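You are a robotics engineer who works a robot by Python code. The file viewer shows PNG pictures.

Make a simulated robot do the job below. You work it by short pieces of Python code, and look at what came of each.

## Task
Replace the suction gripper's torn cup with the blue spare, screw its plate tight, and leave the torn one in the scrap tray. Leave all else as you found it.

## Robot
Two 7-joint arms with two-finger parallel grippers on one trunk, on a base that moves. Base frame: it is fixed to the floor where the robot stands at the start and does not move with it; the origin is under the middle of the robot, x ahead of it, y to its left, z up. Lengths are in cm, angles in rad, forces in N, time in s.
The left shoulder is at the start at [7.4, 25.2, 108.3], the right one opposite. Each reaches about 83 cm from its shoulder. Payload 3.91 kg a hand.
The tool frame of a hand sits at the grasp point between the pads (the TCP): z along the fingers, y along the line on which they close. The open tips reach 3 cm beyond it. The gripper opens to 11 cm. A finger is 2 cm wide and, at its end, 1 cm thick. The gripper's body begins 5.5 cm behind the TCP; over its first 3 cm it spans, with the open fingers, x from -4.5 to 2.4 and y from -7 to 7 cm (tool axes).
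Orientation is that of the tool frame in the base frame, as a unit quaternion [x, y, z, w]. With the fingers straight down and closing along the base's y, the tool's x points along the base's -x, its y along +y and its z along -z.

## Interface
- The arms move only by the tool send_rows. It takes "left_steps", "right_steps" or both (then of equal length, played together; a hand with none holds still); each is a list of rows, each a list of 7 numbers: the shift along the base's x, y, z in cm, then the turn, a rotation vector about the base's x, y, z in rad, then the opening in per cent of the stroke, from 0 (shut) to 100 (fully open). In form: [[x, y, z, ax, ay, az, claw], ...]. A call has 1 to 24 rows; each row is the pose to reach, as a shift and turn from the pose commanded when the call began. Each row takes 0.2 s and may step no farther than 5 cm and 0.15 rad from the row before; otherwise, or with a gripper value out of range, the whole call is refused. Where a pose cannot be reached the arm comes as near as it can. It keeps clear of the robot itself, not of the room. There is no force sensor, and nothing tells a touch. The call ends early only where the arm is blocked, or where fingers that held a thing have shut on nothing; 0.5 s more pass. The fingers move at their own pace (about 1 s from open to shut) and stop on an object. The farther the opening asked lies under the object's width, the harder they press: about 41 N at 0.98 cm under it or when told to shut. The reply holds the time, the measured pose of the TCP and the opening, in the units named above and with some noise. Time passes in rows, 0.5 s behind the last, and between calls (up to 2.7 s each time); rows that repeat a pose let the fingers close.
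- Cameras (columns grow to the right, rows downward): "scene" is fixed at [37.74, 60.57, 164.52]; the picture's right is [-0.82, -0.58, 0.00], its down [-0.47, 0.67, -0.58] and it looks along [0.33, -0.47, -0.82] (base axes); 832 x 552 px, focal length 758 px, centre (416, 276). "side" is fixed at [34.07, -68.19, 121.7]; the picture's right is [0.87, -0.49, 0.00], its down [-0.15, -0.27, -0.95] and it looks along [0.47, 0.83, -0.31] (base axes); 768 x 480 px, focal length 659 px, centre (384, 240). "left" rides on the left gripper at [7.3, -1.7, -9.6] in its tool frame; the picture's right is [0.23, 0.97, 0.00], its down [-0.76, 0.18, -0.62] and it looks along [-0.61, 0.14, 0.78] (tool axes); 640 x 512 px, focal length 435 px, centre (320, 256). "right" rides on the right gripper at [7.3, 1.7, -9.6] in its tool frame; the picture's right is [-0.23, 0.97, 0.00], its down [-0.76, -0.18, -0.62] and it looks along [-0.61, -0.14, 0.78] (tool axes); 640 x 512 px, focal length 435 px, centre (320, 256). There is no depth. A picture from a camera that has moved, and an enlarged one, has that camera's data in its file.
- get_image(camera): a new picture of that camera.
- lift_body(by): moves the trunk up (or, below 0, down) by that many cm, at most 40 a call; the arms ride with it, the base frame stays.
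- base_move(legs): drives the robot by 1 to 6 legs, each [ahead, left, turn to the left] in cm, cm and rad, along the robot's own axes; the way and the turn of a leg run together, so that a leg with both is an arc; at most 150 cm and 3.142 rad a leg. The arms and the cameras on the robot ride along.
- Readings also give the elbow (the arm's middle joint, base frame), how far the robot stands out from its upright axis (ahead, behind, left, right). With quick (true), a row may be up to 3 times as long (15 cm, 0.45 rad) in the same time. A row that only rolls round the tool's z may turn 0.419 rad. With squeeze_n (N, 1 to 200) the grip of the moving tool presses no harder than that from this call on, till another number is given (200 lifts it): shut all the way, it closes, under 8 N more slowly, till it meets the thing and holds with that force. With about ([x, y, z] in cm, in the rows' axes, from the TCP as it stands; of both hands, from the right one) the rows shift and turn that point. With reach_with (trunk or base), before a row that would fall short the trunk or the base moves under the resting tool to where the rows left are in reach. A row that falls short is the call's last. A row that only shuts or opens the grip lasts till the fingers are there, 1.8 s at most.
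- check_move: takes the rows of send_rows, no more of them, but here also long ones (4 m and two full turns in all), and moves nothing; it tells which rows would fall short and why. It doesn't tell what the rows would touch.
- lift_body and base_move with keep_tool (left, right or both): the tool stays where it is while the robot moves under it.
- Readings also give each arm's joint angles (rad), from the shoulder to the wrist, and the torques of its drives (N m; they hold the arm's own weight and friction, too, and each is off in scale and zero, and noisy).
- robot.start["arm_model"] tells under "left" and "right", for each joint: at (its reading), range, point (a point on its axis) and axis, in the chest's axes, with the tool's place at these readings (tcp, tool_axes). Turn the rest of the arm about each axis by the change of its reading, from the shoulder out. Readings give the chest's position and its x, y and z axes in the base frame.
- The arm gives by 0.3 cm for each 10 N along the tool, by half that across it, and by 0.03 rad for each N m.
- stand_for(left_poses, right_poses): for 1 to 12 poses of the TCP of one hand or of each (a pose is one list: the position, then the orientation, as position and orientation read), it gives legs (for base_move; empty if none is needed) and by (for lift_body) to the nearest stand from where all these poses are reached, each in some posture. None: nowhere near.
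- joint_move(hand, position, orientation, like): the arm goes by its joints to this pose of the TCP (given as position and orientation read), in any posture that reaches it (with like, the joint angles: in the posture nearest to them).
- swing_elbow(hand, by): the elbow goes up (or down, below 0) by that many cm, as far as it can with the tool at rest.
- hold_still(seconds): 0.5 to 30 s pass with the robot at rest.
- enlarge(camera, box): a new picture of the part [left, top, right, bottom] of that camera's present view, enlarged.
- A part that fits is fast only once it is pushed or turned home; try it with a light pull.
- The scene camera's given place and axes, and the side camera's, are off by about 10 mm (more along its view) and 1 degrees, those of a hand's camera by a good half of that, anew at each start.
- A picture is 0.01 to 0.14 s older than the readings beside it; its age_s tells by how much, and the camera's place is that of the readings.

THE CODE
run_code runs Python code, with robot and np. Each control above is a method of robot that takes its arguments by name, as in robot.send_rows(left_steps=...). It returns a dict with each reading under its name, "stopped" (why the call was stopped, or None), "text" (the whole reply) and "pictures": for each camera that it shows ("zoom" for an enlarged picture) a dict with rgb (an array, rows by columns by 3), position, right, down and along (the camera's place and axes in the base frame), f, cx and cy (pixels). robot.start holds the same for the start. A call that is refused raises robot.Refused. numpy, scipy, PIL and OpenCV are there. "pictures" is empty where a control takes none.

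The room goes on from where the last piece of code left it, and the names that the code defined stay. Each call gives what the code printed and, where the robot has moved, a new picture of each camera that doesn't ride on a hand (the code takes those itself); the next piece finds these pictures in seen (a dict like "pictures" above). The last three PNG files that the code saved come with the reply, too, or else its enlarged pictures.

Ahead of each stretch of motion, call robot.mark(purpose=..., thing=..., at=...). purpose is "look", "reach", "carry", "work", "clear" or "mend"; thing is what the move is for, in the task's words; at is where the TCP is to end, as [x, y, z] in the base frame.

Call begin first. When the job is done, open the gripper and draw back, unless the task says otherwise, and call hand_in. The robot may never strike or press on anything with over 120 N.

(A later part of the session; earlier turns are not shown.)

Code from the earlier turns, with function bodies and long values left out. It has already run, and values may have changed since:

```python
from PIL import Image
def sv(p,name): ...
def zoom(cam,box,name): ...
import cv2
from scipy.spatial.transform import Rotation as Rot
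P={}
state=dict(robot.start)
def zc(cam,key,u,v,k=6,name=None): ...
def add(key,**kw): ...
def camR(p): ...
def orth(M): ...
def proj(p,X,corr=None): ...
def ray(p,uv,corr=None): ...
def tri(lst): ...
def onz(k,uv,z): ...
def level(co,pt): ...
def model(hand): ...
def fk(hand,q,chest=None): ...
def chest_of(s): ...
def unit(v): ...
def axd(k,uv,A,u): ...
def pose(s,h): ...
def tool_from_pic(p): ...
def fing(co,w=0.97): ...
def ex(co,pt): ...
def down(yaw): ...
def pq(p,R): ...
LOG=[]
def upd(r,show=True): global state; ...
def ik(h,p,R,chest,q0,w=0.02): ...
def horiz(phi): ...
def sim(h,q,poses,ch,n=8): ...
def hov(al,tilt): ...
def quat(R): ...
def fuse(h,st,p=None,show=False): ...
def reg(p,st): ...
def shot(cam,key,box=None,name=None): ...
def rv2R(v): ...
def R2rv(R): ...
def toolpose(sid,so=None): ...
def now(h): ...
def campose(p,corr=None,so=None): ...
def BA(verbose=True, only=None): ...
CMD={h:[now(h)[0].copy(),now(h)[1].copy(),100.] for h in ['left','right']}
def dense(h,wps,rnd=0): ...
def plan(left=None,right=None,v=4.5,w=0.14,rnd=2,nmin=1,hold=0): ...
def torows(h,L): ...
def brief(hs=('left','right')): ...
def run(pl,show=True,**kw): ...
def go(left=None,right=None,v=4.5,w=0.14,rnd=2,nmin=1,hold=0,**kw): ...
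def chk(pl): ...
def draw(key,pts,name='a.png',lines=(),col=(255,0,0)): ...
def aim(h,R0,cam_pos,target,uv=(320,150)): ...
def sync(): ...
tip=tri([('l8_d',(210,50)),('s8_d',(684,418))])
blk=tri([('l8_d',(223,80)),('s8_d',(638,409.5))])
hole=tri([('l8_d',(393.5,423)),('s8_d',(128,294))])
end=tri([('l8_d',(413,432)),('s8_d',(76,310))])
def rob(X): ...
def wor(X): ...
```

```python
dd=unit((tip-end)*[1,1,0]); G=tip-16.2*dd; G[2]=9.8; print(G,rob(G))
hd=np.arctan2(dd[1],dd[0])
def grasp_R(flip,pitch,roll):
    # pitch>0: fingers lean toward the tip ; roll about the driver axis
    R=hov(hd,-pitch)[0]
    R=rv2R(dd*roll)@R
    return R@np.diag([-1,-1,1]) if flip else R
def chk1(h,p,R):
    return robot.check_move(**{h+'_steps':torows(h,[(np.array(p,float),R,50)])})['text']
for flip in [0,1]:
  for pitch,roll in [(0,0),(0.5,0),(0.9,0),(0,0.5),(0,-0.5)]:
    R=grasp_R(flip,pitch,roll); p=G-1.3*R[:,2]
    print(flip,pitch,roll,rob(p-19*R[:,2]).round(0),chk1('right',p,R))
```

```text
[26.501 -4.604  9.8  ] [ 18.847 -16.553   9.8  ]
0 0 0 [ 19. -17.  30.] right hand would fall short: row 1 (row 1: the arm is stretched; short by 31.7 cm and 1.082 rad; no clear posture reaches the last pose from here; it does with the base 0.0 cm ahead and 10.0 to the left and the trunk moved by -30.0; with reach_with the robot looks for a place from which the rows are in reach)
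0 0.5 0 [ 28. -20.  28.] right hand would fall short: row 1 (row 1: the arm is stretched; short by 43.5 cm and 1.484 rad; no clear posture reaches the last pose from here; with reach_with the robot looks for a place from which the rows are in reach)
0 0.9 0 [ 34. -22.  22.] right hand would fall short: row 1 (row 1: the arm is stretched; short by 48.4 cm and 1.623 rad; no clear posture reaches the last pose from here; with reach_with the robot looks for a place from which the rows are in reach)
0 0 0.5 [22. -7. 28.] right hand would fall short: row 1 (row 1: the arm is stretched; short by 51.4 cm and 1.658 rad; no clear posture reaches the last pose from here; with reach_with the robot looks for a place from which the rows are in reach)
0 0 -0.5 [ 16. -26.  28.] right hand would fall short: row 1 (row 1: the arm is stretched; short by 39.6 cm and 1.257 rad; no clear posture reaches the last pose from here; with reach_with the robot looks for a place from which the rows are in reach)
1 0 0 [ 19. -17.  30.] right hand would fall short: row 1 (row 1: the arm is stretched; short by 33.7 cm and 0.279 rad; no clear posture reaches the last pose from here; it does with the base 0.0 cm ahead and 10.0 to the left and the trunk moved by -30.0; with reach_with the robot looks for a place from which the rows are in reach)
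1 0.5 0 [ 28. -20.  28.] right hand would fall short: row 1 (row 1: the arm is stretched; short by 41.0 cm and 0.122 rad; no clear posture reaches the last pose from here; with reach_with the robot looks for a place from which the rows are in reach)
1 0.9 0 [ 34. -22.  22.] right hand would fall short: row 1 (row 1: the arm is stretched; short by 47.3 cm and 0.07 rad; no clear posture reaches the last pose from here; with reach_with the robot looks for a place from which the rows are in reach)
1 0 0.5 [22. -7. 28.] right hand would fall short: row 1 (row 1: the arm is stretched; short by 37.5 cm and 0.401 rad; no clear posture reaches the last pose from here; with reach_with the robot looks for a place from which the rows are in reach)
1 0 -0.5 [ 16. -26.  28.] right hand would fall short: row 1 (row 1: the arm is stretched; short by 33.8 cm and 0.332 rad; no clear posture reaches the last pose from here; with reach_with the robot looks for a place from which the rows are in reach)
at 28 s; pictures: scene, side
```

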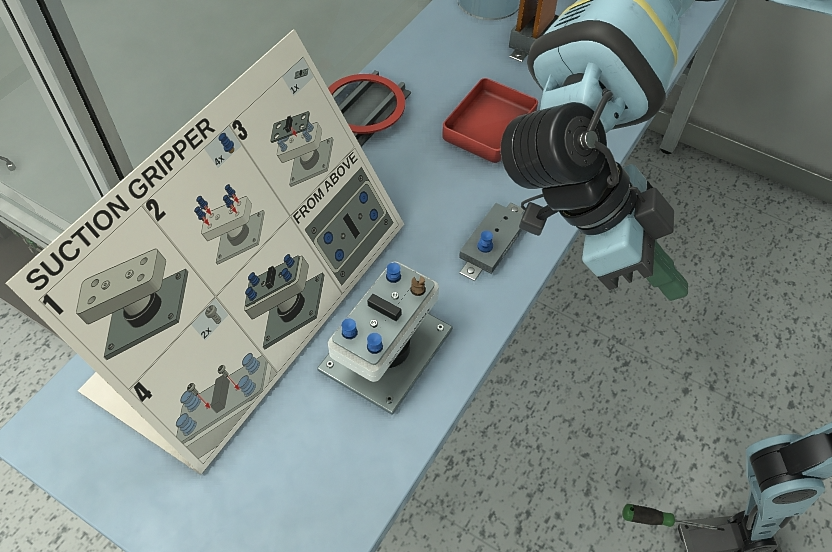

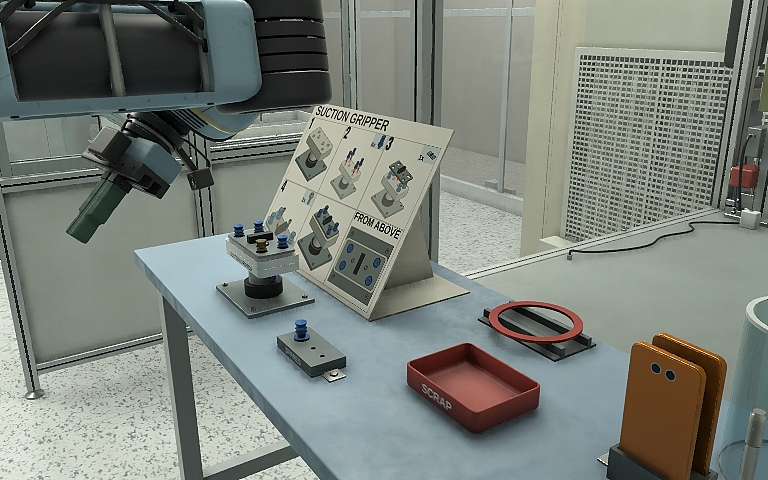

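```python
def short(t):
    i=t.find('rad;'); return t[i+4:].replace('with reach_with the robot looks for a place from which the rows are in reach','').replace('no clear posture reaches the last pose from here','NO') if i>0 else t
for dz in [0.8,2,5]:
  for pitch,roll in [(0,0),(0.4,0),(0,-0.3),(0,-0.6),(0.3,-0.4)]:
    R=grasp_R(1,pitch,roll); p=G-1.3*R[:,2]+[0,0,dz]
    print(dz,pitch,roll,rob(p-19*R[:,2]).round(0),short(chk1('right',p,R)), robot.stand_for(right_poses=[pq(p,R)])['text'].replace('\n',' '))
```

```text
0.8 0 0 [ 19. -17.  31.]  NO; it does with the base 0.0 cm ahead and 10.0 to the left and the trunk moved by -30.0; ) legs: [[0.0, 7.5, 0.0]] by: -40.0
0.8 0.4 0 [ 26. -19.  29.]  NO; ) legs: [[0.0, 7.5, 0.0]] by: -40.0
0.8 0 -0.3 [ 17. -22.  30.]  NO; it does with the base 0.0 cm ahead and 10.0 to the left and the trunk moved by -30.0; ) legs: [[0.0, 7.5, 0.0]] by: -40.0
0.8 0 -0.6 [ 15. -27.  27.]  NO; ) legs: [[-7.5, 0.0, 0.0]] by: -40.0
0.8 0.3 -0.4 [ 22. -26.  28.]  NO; ) legs: [[0.0, 7.5, 0.0]] by: -40.0
2 0 0 [ 19. -17.  32.]  the last pose is in reach with the trunk moved by -30.0 cm; ) legs: [[-7.5, 0.0, 0.0]] by: -40.0
2 0.4 0 [ 26. -19.  30.]  the last pose is in reach with the trunk moved by -35.0 cm; ) legs: [] by: -40.0
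2 0 -0.3 [ 17. -22.  31.]  the last pose is in reach with the trunk moved by -30.0 cm; ) legs: [] by: -40.0
2 0 -0.6 [ 15. -27.  29.]  the last pose is in reach with the trunk moved by -35.0 cm; ) legs: [] by: -40.0
2 0.3 -0.4 [ 22. -26.  30.]  the last pose is in reach with the trunk moved by -35.0 cm; ) legs: [] by: -40.0
5 0 0 [ 19. -17.  35.]  the last pose is in reach with the trunk moved by -25.0 cm; ) legs: [[0.0, 7.5, 0.0]] by: -40.0
5 0.4 0 [ 26. -19.  33.]  the last pose is in reach with the trunk moved by -30.0 cm; ) legs: [] by: -40.0
5 0 -0.3 [ 17. -22.  34.]  the last pose is in reach with the trunk moved by -30.0 cm; ) legs: [] by: -40.0
5 0 -0.6 [ 15. -27.  32.]  the last pose is in reach with the trunk moved by -30.0 cm; ) legs: [] by: -40.0
5 0.3 -0.4 [ 22. -26.  33.]  the last pose is in reach with the trunk moved by -30.0 cm; ) legs: [] by: -40.0
at 28 s; pictures: scene, side
```

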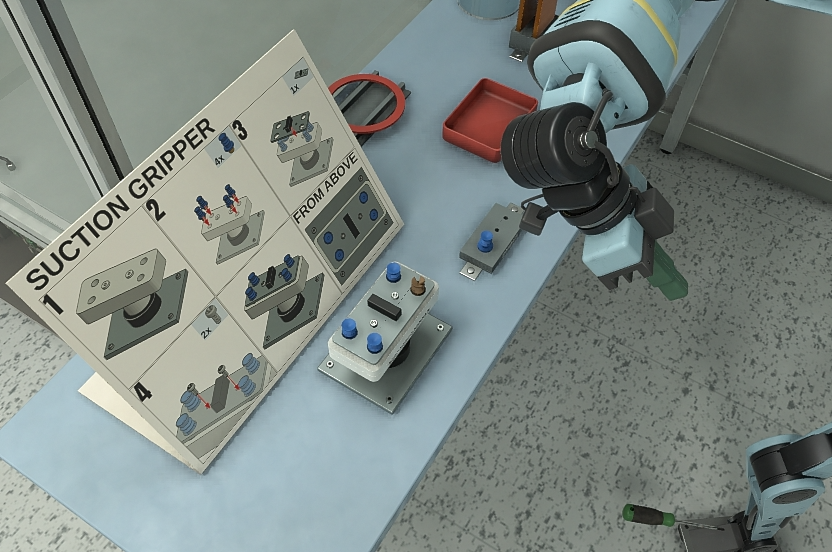

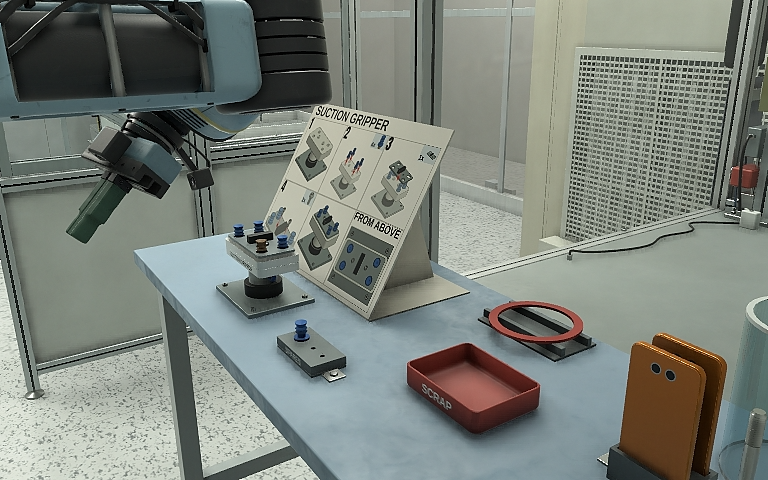

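```python
def ok(p,R): 
    t=chk1('right',p,R); return ('is in reach' in t) and ('no clear' not in t)
R=grasp_R(0,0,0)
for pitch in [0,0.3,0.5]: print(pitch,short(chk1('right',G+[0,0,3.5],grasp_R(0,pitch,0))))
R=grasp_R(1,0,0)
lo_,hi_=11.9,13.1
for i in range(4):
    m=(lo_+hi_)/2
    if ok([G[0],G[1],m],R): hi_=m
    else: lo_=m
print('tcp z limit',lo_,hi_)
for s in [2,4,5,6,8]:
    p=G-s*dd; p[2]=10; print(s,rob(p),ok(p,R))
```

```text
0  NO; it does with the base 7.1 cm ahead and 7.1 to the left and the trunk moved by -30.0; )
0.3  NO; it does with the base 7.1 cm ahead and 7.1 to the left and the trunk moved by -30.0; )
0.5  the last pose is in reach with the trunk moved by -35.0 cm; )
tcp z limit 12.274999999999999 12.35
2 [ 20.732 -17.219  10.   ] False
4 [ 22.618 -17.884  10.   ] False
5 [ 23.561 -18.217  10.   ] True
6 [ 24.504 -18.55   10.   ] True
8 [ 26.39  -19.216  10.   ] True
at 28 s; pictures: scene, side
```

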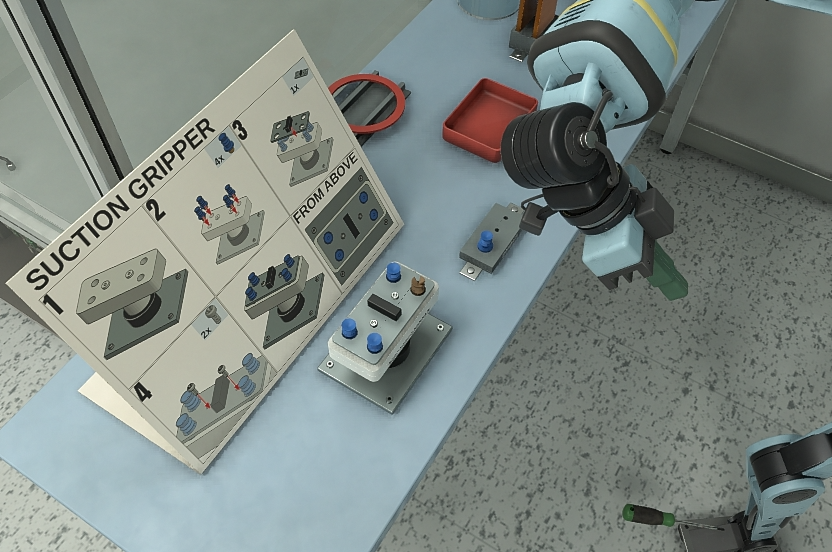

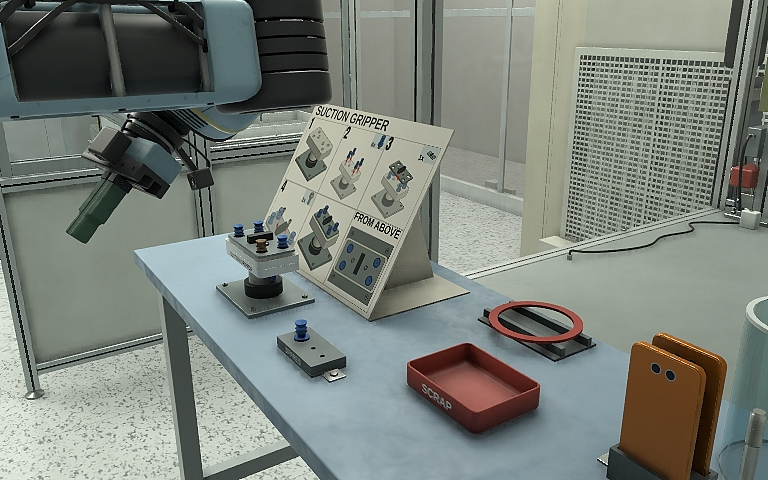

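```python
Rg=grasp_R(1,0,0)
sim('right',np.array(state['right_joint angles']),[(wor([30,-22,85]),Rg),(wor([25,-22,54]),Rg)],chest_of(state))
pl_=plan(right=[(wor([30,-22,85]),Rg,55),(wor([25,-22,54]),Rg,55)],rnd=8); chk(pl_)
```

```text
right [38.292 -0.726 85.   ] 0.8 [ 1.48  0.99 -1.7   2.35 -2.09  1.4   1.76] 0.0 [ 54. -27. 111.]
right [34.709 -4.214 54.   ] 0.0 [ 0.87  0.64 -1.73  1.48 -2.57  0.86  1.66] 0.0 [ 44. -24.  95.]
14 every row is in reach
at 28 s; pictures: scene, side
```

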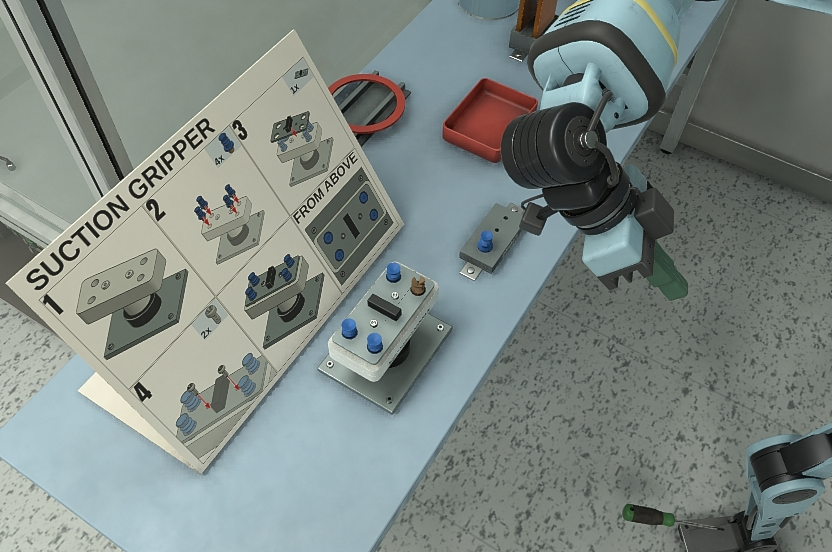

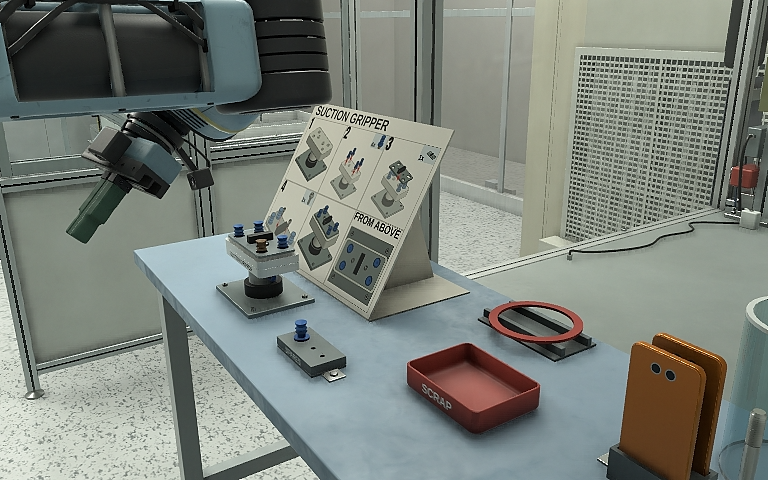

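```python
robot.mark(purpose='mend',thing='screwdriver',at=[float(G[0]),float(G[1]),12.3])
r=go(right=[(wor([30,-22,85]),Rg,55),(wor([25,-22,54]),Rg,55)],left=[(wor([32,26,100]),None,50)],rnd=8)
print(state['right_elbow'])
if not r['stopped'] and state['right_elbow'][0]<46:
    r=upd(robot.lift_body(by=-33)); sync()
shot('left','l9',None,'a.png');shot('right','r9',None,'b.png');
```

```text
left t=31.0 [  6.06  34.87 100.16] err [-0.18 -0.19  0.16] [-5.   1.7  2.9] w 5.39 q [ 2.09  0.99 -1.83  2.22  1.85 -1.63  0.13] tq [15.12, -0.91, 8.12, -0.74, 0.31, -0.28, -0.02]
right t=31.0 [34.9  -4.4  53.91] err [ 0.19 -0.18 -0.09] [3.7 2.8 0.4] w 6.09 q [ 1.11  0.57 -2.12  1.48 -2.52  0.72  1.92] tq [9.14, 1.68, 1.7, 3.86, -0.17, 0.2, 0.25]
[47.11, -19.25, 97.79]
at 31 s; pictures: scene, side, a.png, b.png
```

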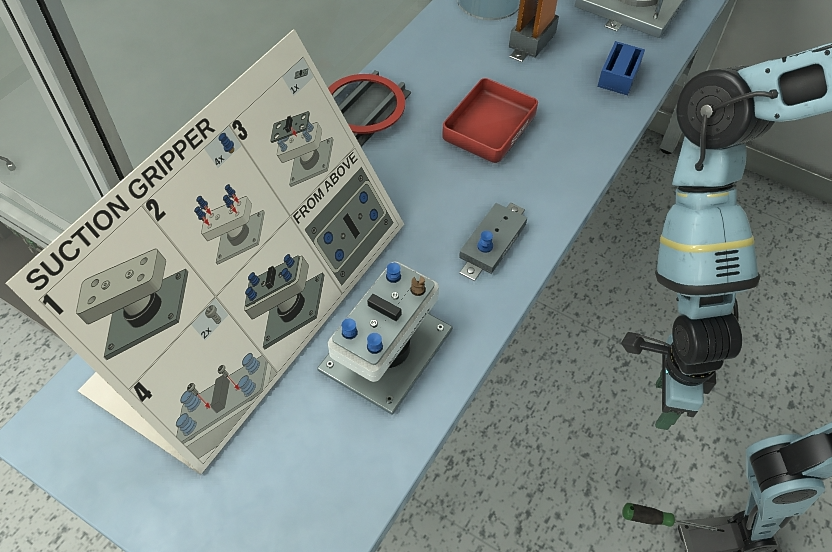

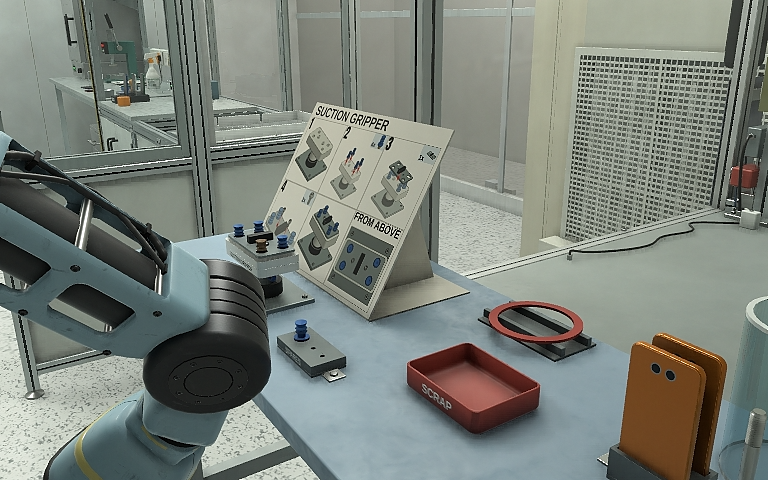

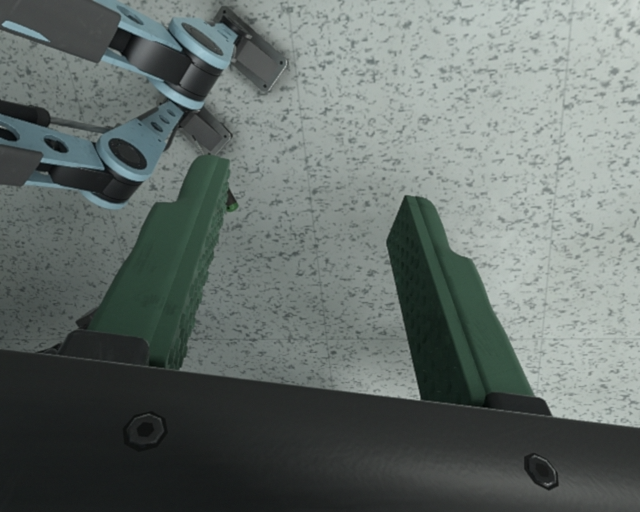

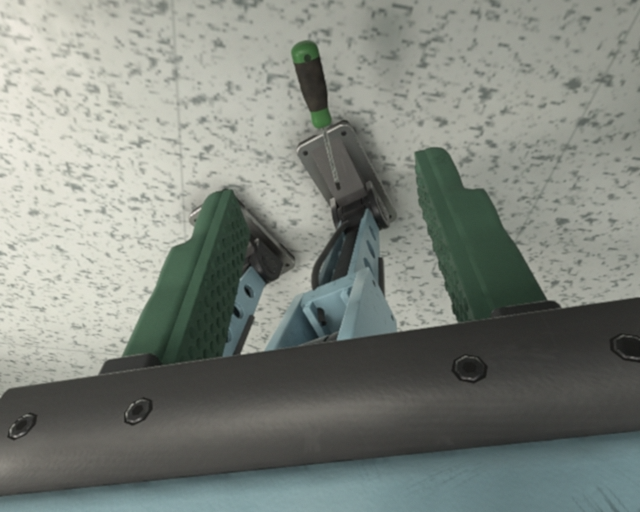

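```python
tipR,holeR,endR=rob(tip),rob(hole),rob(end)
r=upd(robot.base_move(legs=[[-8.6,8.4,0]]),False)
if not r['stopped']:
    r=upd(robot.lift_body(by=-33))
sync()
shot('left','l9',None,'a.png');shot('right','r9',None,'b.png');
```

```text
time_s: 37.9
left_position: [-5.79, 34.82, 67.25]
left_orientation: [0.148, 0.975, -0.098, -0.132]
left_gripper_width: 5.39
left_joint angles: [1.81, 1.045, -1.026, 2.506, 1.805, -1.963, 0.41]
left_joint torques: [11.56, 3.58, 6.17, 0.02, 0.26, -0.19, -0.06]
left_elbow: [-26.74, 52.23, 77.38]
right_position: [22.94, -4.33, 21.06]
right_orientation: [0.977, 0.214, -0.002, -0.001]
right_gripper_width: 6.09
right_joint angles: [0.728, 0.681, -1.127, 1.66, -2.852, 1.033, 1.41]
right_joint torques: [2.47, 2.97, 0.29, 5.71, -0.16, 0.04, 0.25]
right_elbow: [29.01, -28.68, 58.07]
trunk travel left (down, up): [-12.5, 38.9]
robot x, y, heading: [-11.12, -6.14, 0.767]
stands out: [43.4, 32.2, 59.9, 51.8]
chest position: [-3.04, 1.6, 87.09]
chest axes: [[0.5202, 0.5063, -0.6878], [-0.6977, 0.7164, -0.0003], [0.4926, 0.48, 0.7259]]
at 38 s; pictures: scene, side, a.png, b.png
```

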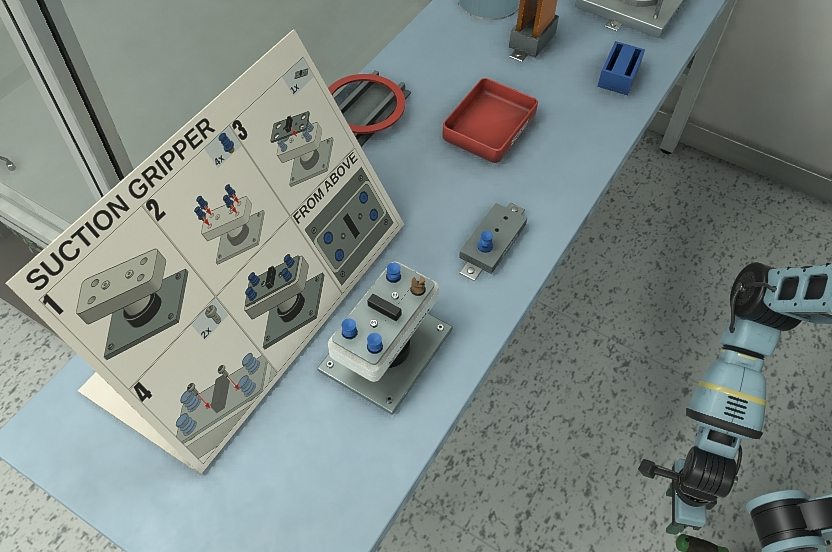

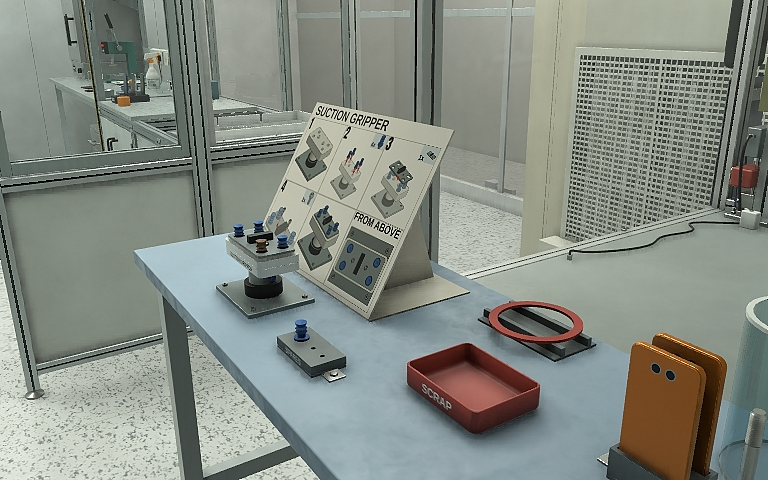

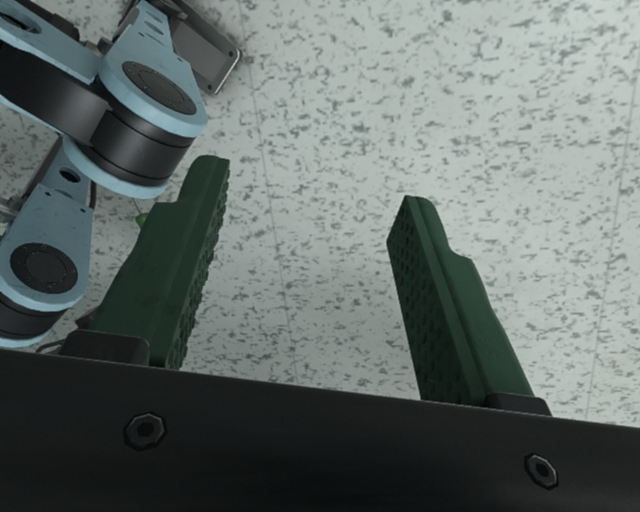

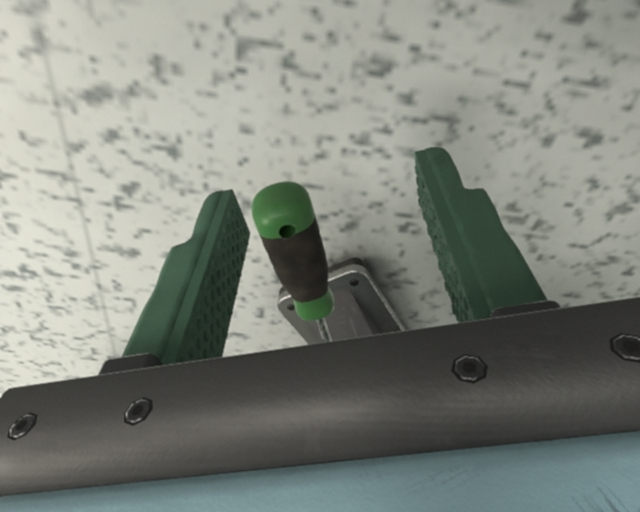

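```python
zc('right','r9_d',295,262,3,'a.png')
A=wor(tipR); E=wor(endR); E[2]=10.1; u=unit(E-A); print(A,E,wor(holeR),onz('r9',(287,231),11.48))
print([axd('r9',uv,A,u) for uv in [(252,215),(313,205),(263,243),(321,235),(279,282),(328,272),(297,312),(333,303),(326,338)]])
dd=unit(-u*[1,1,0]); hd=np.arctan2(dd[1],dd[0]); Rg=grasp_R(1,0,0); G=A+17.3*u
for z in [12.6,12.3,12.0,11.6]:
    chk(plan(right=[([G[0],G[1],17],Rg,50),([G[0],G[1],z],Rg,45)]))
```

```text
[ -0.784 -11.648   8.942] [17.46  -3.332 10.1  ] [16.459 -3.611 11.477] [16.509 -3.471 11.48 ]
[(np.float64(20.23), np.float64(2.17)), (np.float64(19.48), np.float64(-1.26)), (np.float64(18.16), np.float64(2.2)), (np.float64(17.24), np.float64(-1.22)), (np.float64(14.85), np.float64(2.21)), (np.float64(14.14), np.float64(-0.98)), (np.float64(11.63), np.float64(1.86)), (np.float64(11.17), np.float64(-0.69)), (np.float64(7.81), np.float64(0.59))]
5 right hand would fall short: row 3, 4, 5 (row 3: the arm would meet the robot's body; short by 1.3 cm and 0.0 rad; the last pose is in reach with the trunk moved by 5.0 cm; with reach_with the robot looks for a place from which the rows are in reach)
5 right hand would fall short: row 3, 4, 5 (row 3: the arm would meet the robot's body; short by 1.5 cm and 0.0 rad; no clear posture reaches the last pose from here; it does with the base 0.0 cm ahead and 10.0 to the left; with reach_with the robot looks for a place from which the rows are in reach)
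5 right hand would fall short: row 3, 4, 5 (row 3: the arm would meet the robot's body; short by 1.6 cm and 0.0 rad; no clear posture reaches the last pose from here; it does with the base 0.0 cm ahead and 10.0 to the left; with reach_with the robot looks for a place from which the rows are in reach)
5 right hand would fall short: row 3, 4, 5 (row 3: the arm would meet the robot's body; short by 1.7 cm and 0.0 rad; no clear posture reaches the last pose from here; it does with the base 0.0 cm ahead and 10.0 to the left; with reach_with the robot looks for a place from which the rows are in reach)
at 38 s; pictures: scene, side, a.png
```

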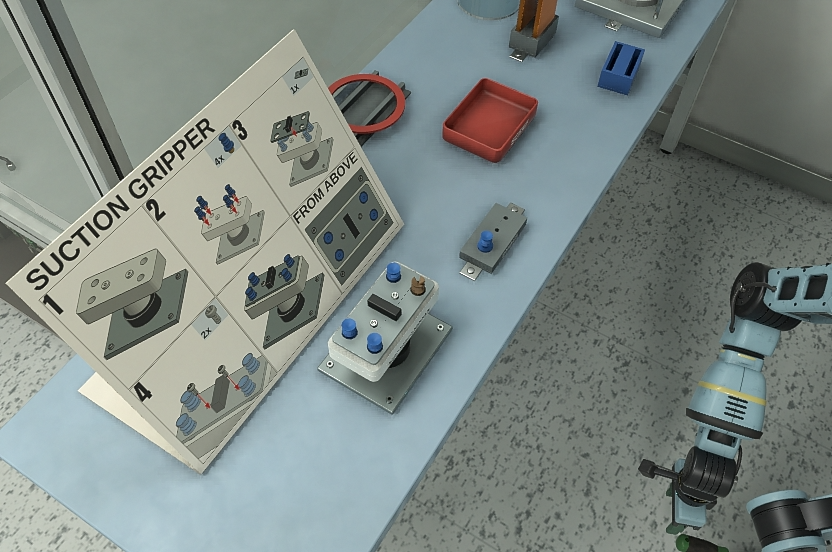

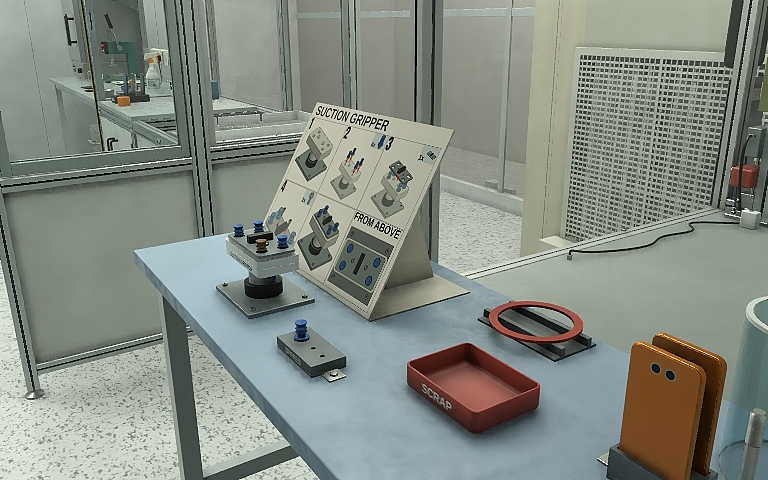

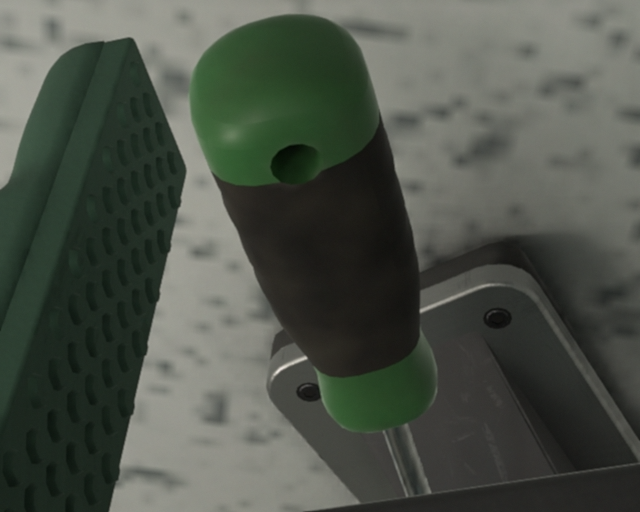

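```python
nn=unit([-u[1],u[0],0]); A2=A+0.6*nn; u2=unit(E+0.47*nn-A2)
dd=unit(-u2*[1,1,0]); hd=np.arctan2(dd[1],dd[0])
def reach(pl):
    n=len(next(iter(pl.values()))); idx=np.unique(np.linspace(0,n-1,min(n,24)).round().astype(int))
    return 'every row' in robot.check_move(**{h+'_steps':torows(h,[L[i] for i in idx]) for h,L in pl.items()})['text']
for pitch in [0.15,0.3,0.5]:
  for s in [17.5,18.3,19]:
    R=grasp_R(1,pitch,0); G=A2+s*u2; G[2]=9.98; best=None
    for dep in np.arange(0.2,3,0.2):   # fingertip beyond the axis
        p=G-(3-dep)*R[:,2]
        if reach(plan(right=[(p+[0,0,4],R,50),(p,R,42)])): best=dep
        else: break
    print(pitch,s,best)
```

```text
0.15 17.5 0.6000000000000001
0.15 18.3 0.6000000000000001
0.15 19 0.6000000000000001
0.3 17.5 0.6000000000000001
0.3 18.3 0.6000000000000001
0.3 19 0.6000000000000001
0.5 17.5 0.4
0.5 18.3 0.4
0.5 19 0.4
at 38 s; pictures: scene, side
```

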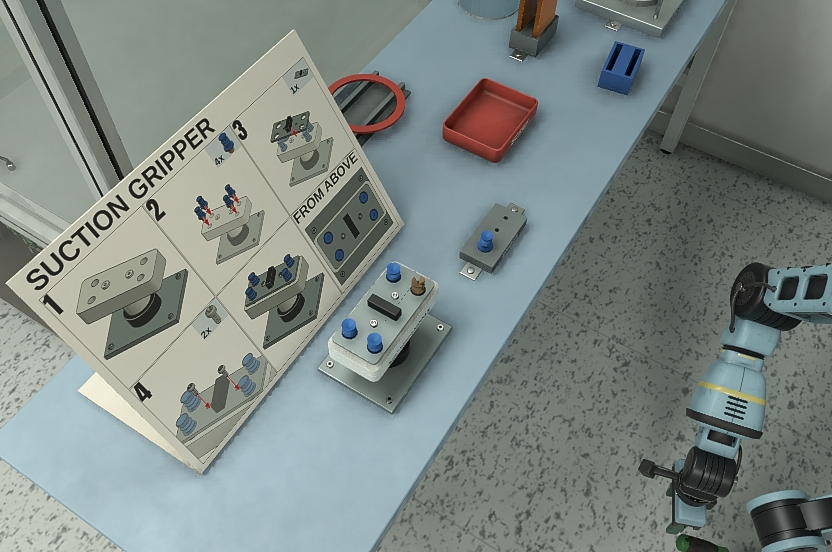

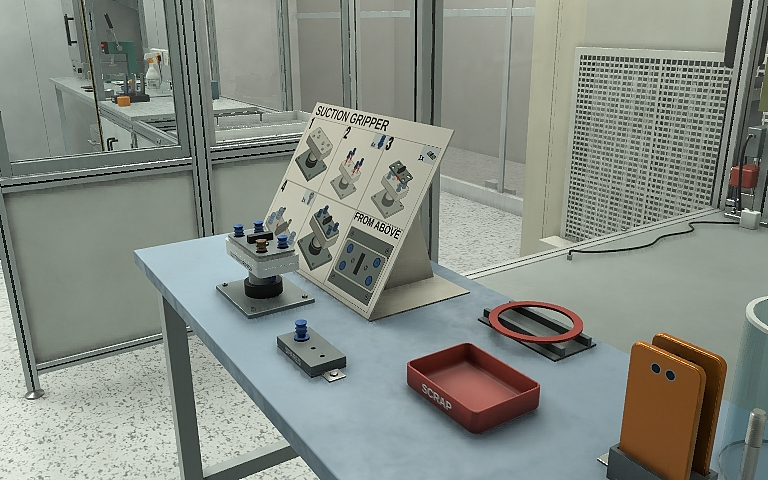

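```python
R=grasp_R(1,0.15,0); G=A2+17.6*u2; G[2]=9.98; p=G-2.4*R[:,2]
robot.mark(purpose='mend',thing='screwdriver',at=[float(x) for x in p])
go(right=[(p+[0,0,4],R,50),(p,R,44)],v=3)
shot('right','r10',None,'a.png')
go(right=[(None,None,0)],squeeze_n=10)
shot('right','r11',None,'b.png');
```

```text
right t=39.6 [15.26 -3.91 12.53] err [-0.07 -0.14  0.18] [ 0.6 -5.3  2.3] w 4.99 q [ 0.73  0.41 -1.17  1.22 -2.78  0.87  1.31] tq [1.65, 0.45, -0.52, 5.36, -0.05, 0.19, 0.28]
right t=41.2 [15.26 -3.95 12.56] err [-0.07 -0.18  0.21] [ 4.7 -5.9  1.5] w 3.31 q [ 0.73  0.41 -1.17  1.22 -2.78  0.86  1.31] tq [1.87, 0.29, -0.42, 4.96, -0.05, 0.15, 0.18]
at 41 s; pictures: scene, side, a.png, b.png
```

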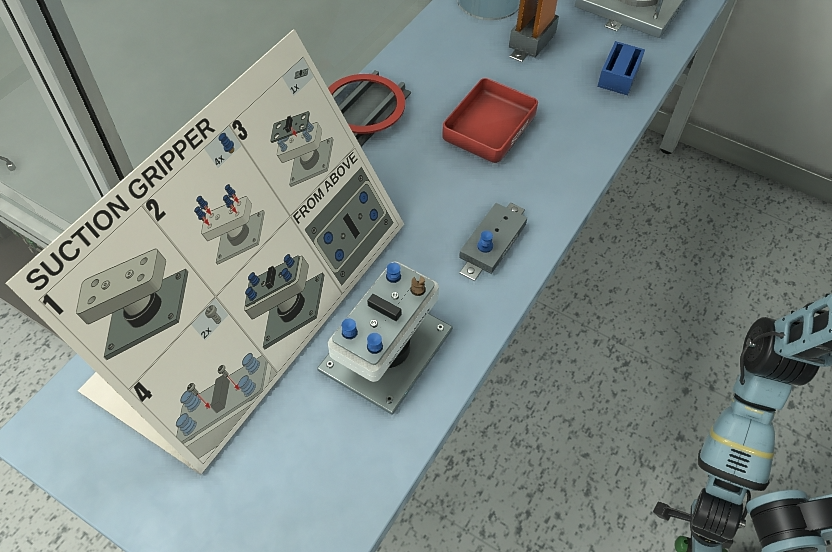

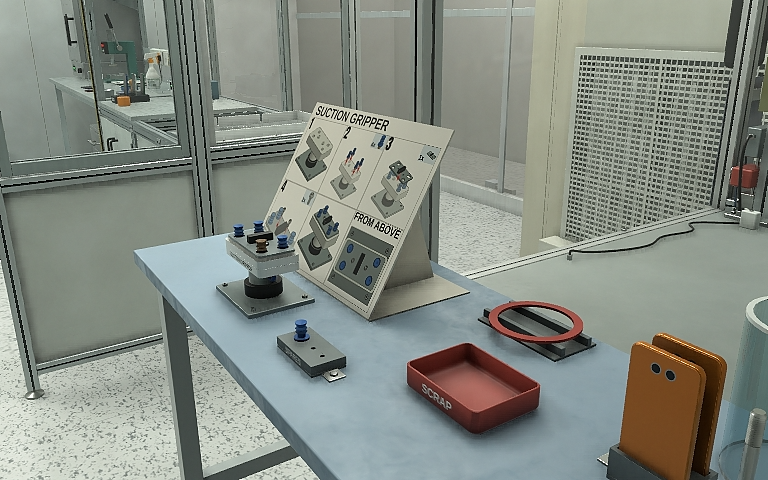

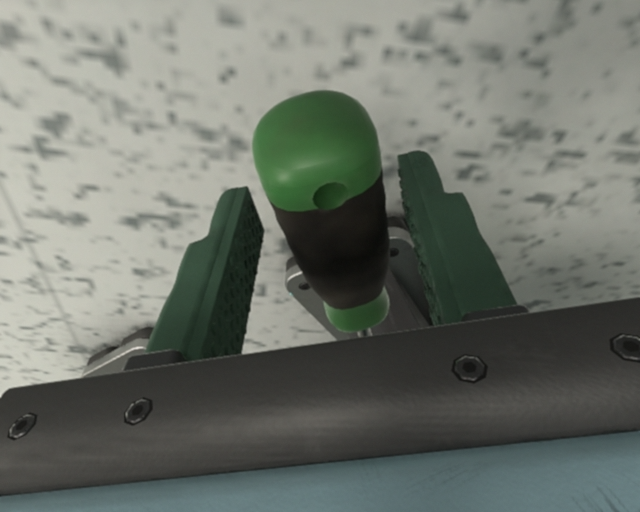

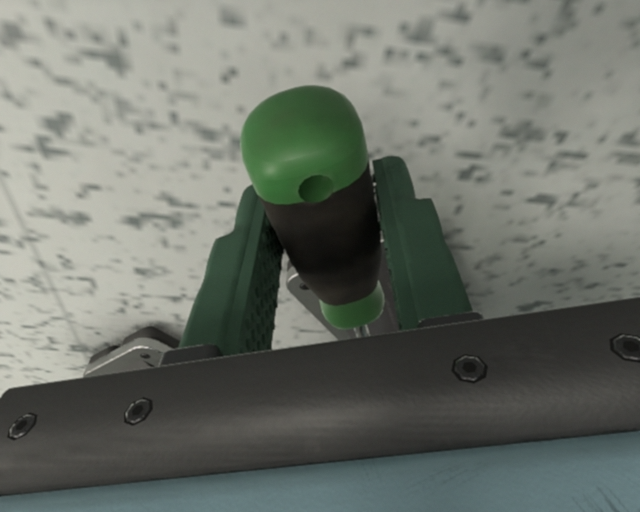

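```python
p0=CMD['right'][0].copy(); R1=grasp_R(1,0.0,0)
for pull in np.arange(3.0,5.1,0.2):
    G2=G-dd*(pull+0.2); pd=G2-0.8*R1[:,2]
    o=reach(plan(right=[(p0-dd*pull,None,30),(pd+[0,0,1.7],R1,40),(pd,R1,40),(pd+[0,0,-0.01],R1,28)],rnd=0,nmin=8,hold=1))
    print(round(pull,1),o)
    if o: break
if o and pull<4.1:
    robot.mark(purpose='mend',thing='screwdriver',at=[float(x) for x in pd])
    go(right=[(p0-dd*(pull+0.15)+[0,0,0.1],None,0)],v=1.5)
    shot('right','r12',None,'a.png'); zc('scene','tmp',690,530,6,'b.png')
```

```text
3.0 False
3.2 False
3.4 False
3.6 False
3.8 False
4.0 False
4.2 True
at 41 s; pictures: scene, side
```

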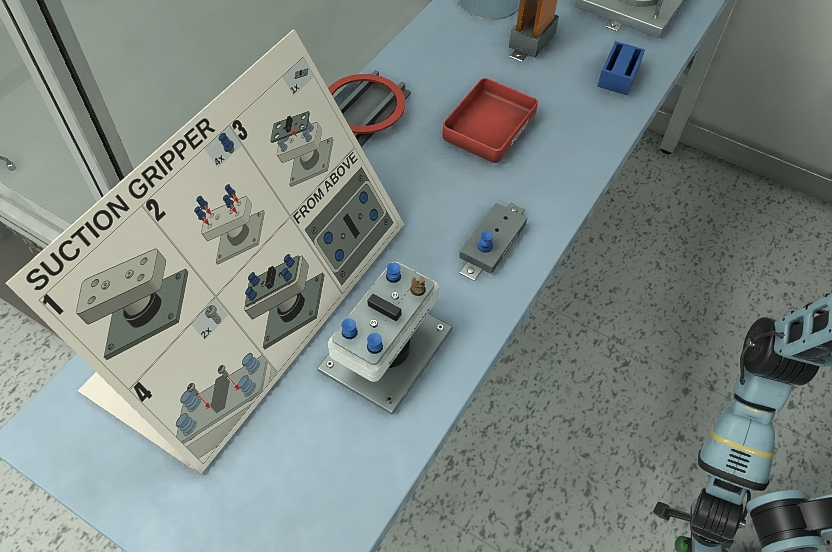

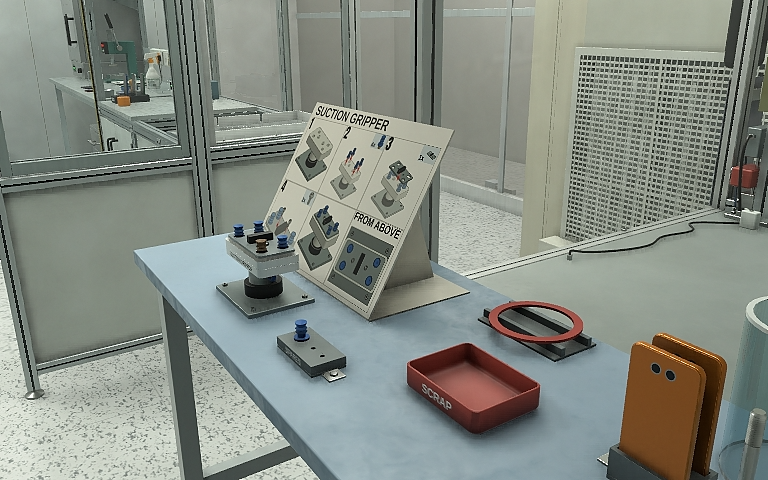

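```python
pull=4.1; G2=G-dd*4.5; pd=G2-0.6*R1[:,2]
robot.mark(purpose='mend',thing='screwdriver',at=[float(x) for x in pd])
go(right=[(p0-dd*pull,None,0)],v=1.5)
shot('right','r12',None,'a.png')
if state['right_gripper_width']>3:
    go(right=[(None,None,39)])
    shot('right','r13',None,'b.png')
    pl_=plan(right=[(pd+[0,0,1.8],R1,39),(pd,R1,39)],rnd=0,v=1.2); chk(pl_)
```

```text
right t=41.7 [15.45 -3.79 12.52] err [-3.63 -1.7   0.17] [ 4.  -4.2  2.5] w 3.31 q [ 0.73  0.41 -1.17  1.22 -2.78  0.86  1.3 ] tq [2.59, -0.48, -0.31, 4.77, 0.02, 0.13, 0.16]
right t=42.3 [15.45 -3.79 12.53] err [-3.62 -1.69  0.17] [ 3.8 -3.7  2.7] w 4.33 q [ 0.73  0.41 -1.17  1.22 -2.77  0.86  1.3 ] tq [1.71, 0.3, -0.47, 5.12, -0.06, 0.12, 0.24]
5 right hand would fall short: row 3, 4, 5 (row 3: the arm would meet the robot's body; short by 0.6 cm and 0.017 rad; no clear posture reaches the last pose from here; it does with the base 0.0 cm ahead and 10.0 to the left; with reach_with the robot looks for a place from which the rows are in reach)
at 42 s; pictures: scene, side, a.png, b.png
```

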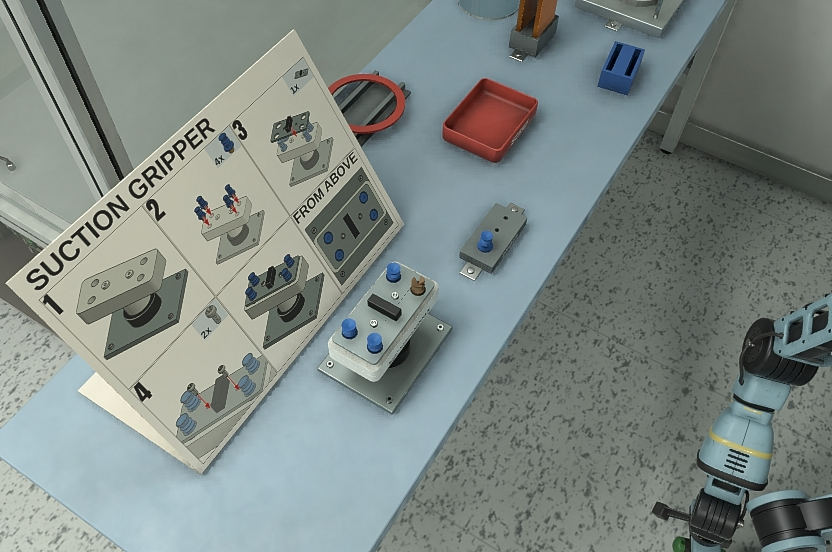

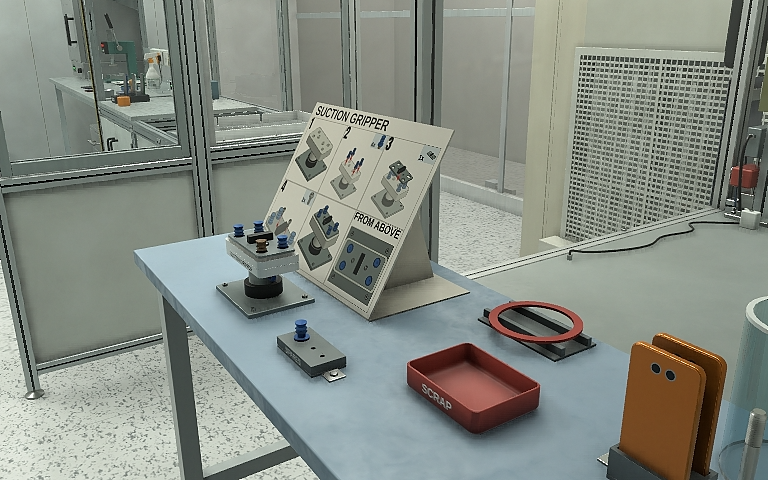

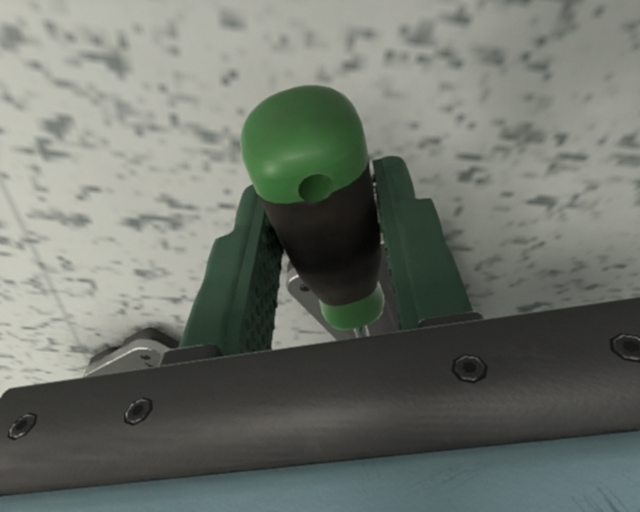

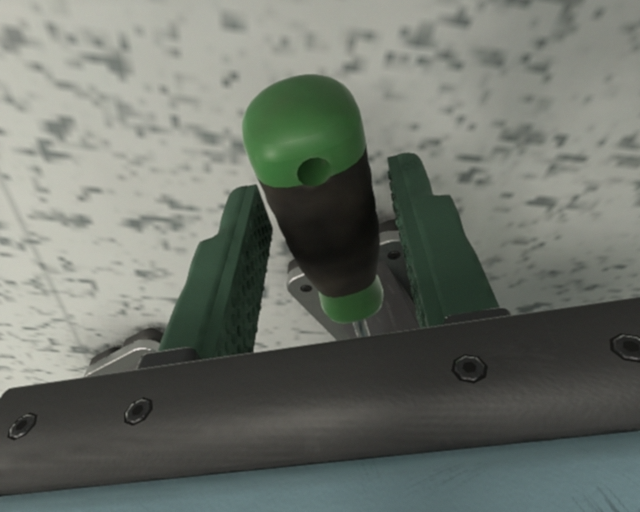

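```python
for s in LOG[-4:]:
    print([l for l in s['text'].split('\n') if not l.startswith(('left_','right_j','chest','stands','trunk t','robot x'))])
    print([k for k in s if k not in robot.start])
```

```text
['time_s: 39.6', 'right_position: [15.18, -4.03, 12.63]', 'right_orientation: [0.975, 0.21, -0.071, 0.016]', 'right_gripper_width: 4.99', 'right_elbow: [22.98, -22.96, 53.99]', "right joints allow a turn about the tool's z of: [0.0, 0.0]"]
["right joints allow a turn about the tool's z of"]
['time_s: 41.2', 'right_position: [15.2, -4.05, 12.64]', 'right_orientation: [0.975, 0.21, -0.07, 0.014]', 'right_gripper_width: 3.31', 'right_elbow: [23.41, -23.17, 53.97]', "right joints allow a turn about the tool's z of: [0.0, 0.0]"]
["right joints allow a turn about the tool's z of"]
['time_s: 41.7', 'right_position: [15.41, -3.92, 12.63]', 'right_orientation: [0.975, 0.21, -0.071, 0.015]', 'right_gripper_width: 3.31', 'right_elbow: [23.15, -22.83, 54.04]', "right hand out of reach, approached as far as the arm can: row 2 (row 2: the arm would meet the robot's body; short by 1.2 cm and 0.0 rad)", "right joints allow a turn about the tool's z of: [0.0, 0.0]"]
['right hand out of reach, approached as far as the arm can', "right joints allow a turn about the tool's z of"]
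['time_s: 42.3', 'right_position: [15.43, -3.91, 12.64]', 'right_orientation: [0.975, 0.21, -0.071, 0.015]', 'right_gripper_width: 4.33', 'right_elbow: [23.15, -22.83, 54.04]', "right joints allow a turn about the tool's z of: [0.0, 0.0]"]
["right joints allow a turn about the tool's z of"]
at 42 s; pictures: none, as the robot has not moved
```

```python
class Halt(Exception): pass
def run(pl,show=True,**kw):
    n=len(next(iter(pl.values()))); k=int(np.ceil(n/24)); m=int(np.ceil(n/k))
    for i in range(0,n,m):
        seg={h:L[i:i+m] for h,L in pl.items()}
        r=robot.send_rows(**{h+'_steps':torows(h,L) for h,L in seg.items()},**kw); upd(r,False)
        for h,L in seg.items(): CMD[h]=[L[-1][0].copy(),L[-1][1].copy(),L[-1][2]]
        odd=[k for k in state if k not in robot.start and 'joints allow' not in k]
        if odd: print('NOTE',[(k,state[k]) for k in odd])
        if r['stopped'] or any('out of reach' in k for k in odd):
            brief(list(pl))
            for h in pl: CMD[h][0],CMD[h][1]=now(h)[0].copy(),now(h)[1].copy()
            raise Halt(str(r['stopped']))
    if show: brief(list(pl))
    return r
sync(); p0=CMD['right'][0].copy(); print(p0,onz('r13',(314,172),11.48),onz('r10',(330,196),11.48))
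for dz in [0,0.1,0.3]:
    chk(plan(right=[(p0+[0,0,dz]-dd*0.3,None,0),(p0-dd*3.9+[0,0,dz],None,0)],v=1.5,rnd=0))
```

```text
[15.448 -3.788 12.528] [17.265 -3.065 11.48 ] [16.342 -3.801 11.48 ]
5 every row is in reach
5 every row is in reach
5 every row is in reach
at 42 s; pictures: scene, side
```

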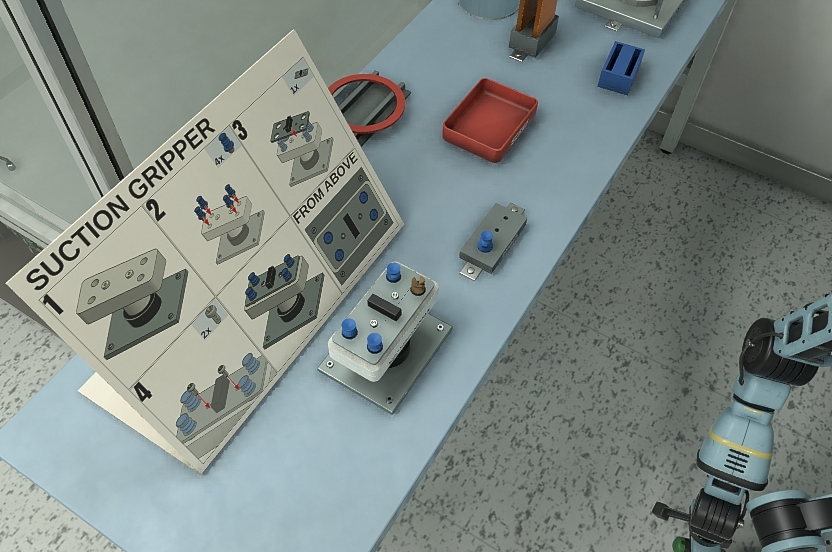

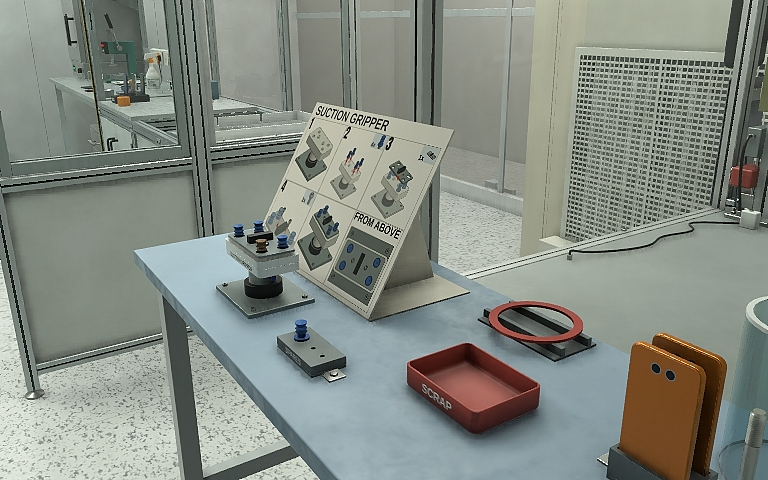

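```python
ims=[cv2.resize(P[k]['rgb'][60:350,220:420],None,fx=2,fy=2,interpolation=cv2.INTER_CUBIC) for k in ['r10','r11','r12','r13']]
Image.fromarray(np.hstack(ims)).save('a.png')
zc('scene','tmp',690,530,6,'b.png'); shot('right','r14',None,'c.png');
```

```text
at 42 s; pictures: a.png, b.png, c.png
```

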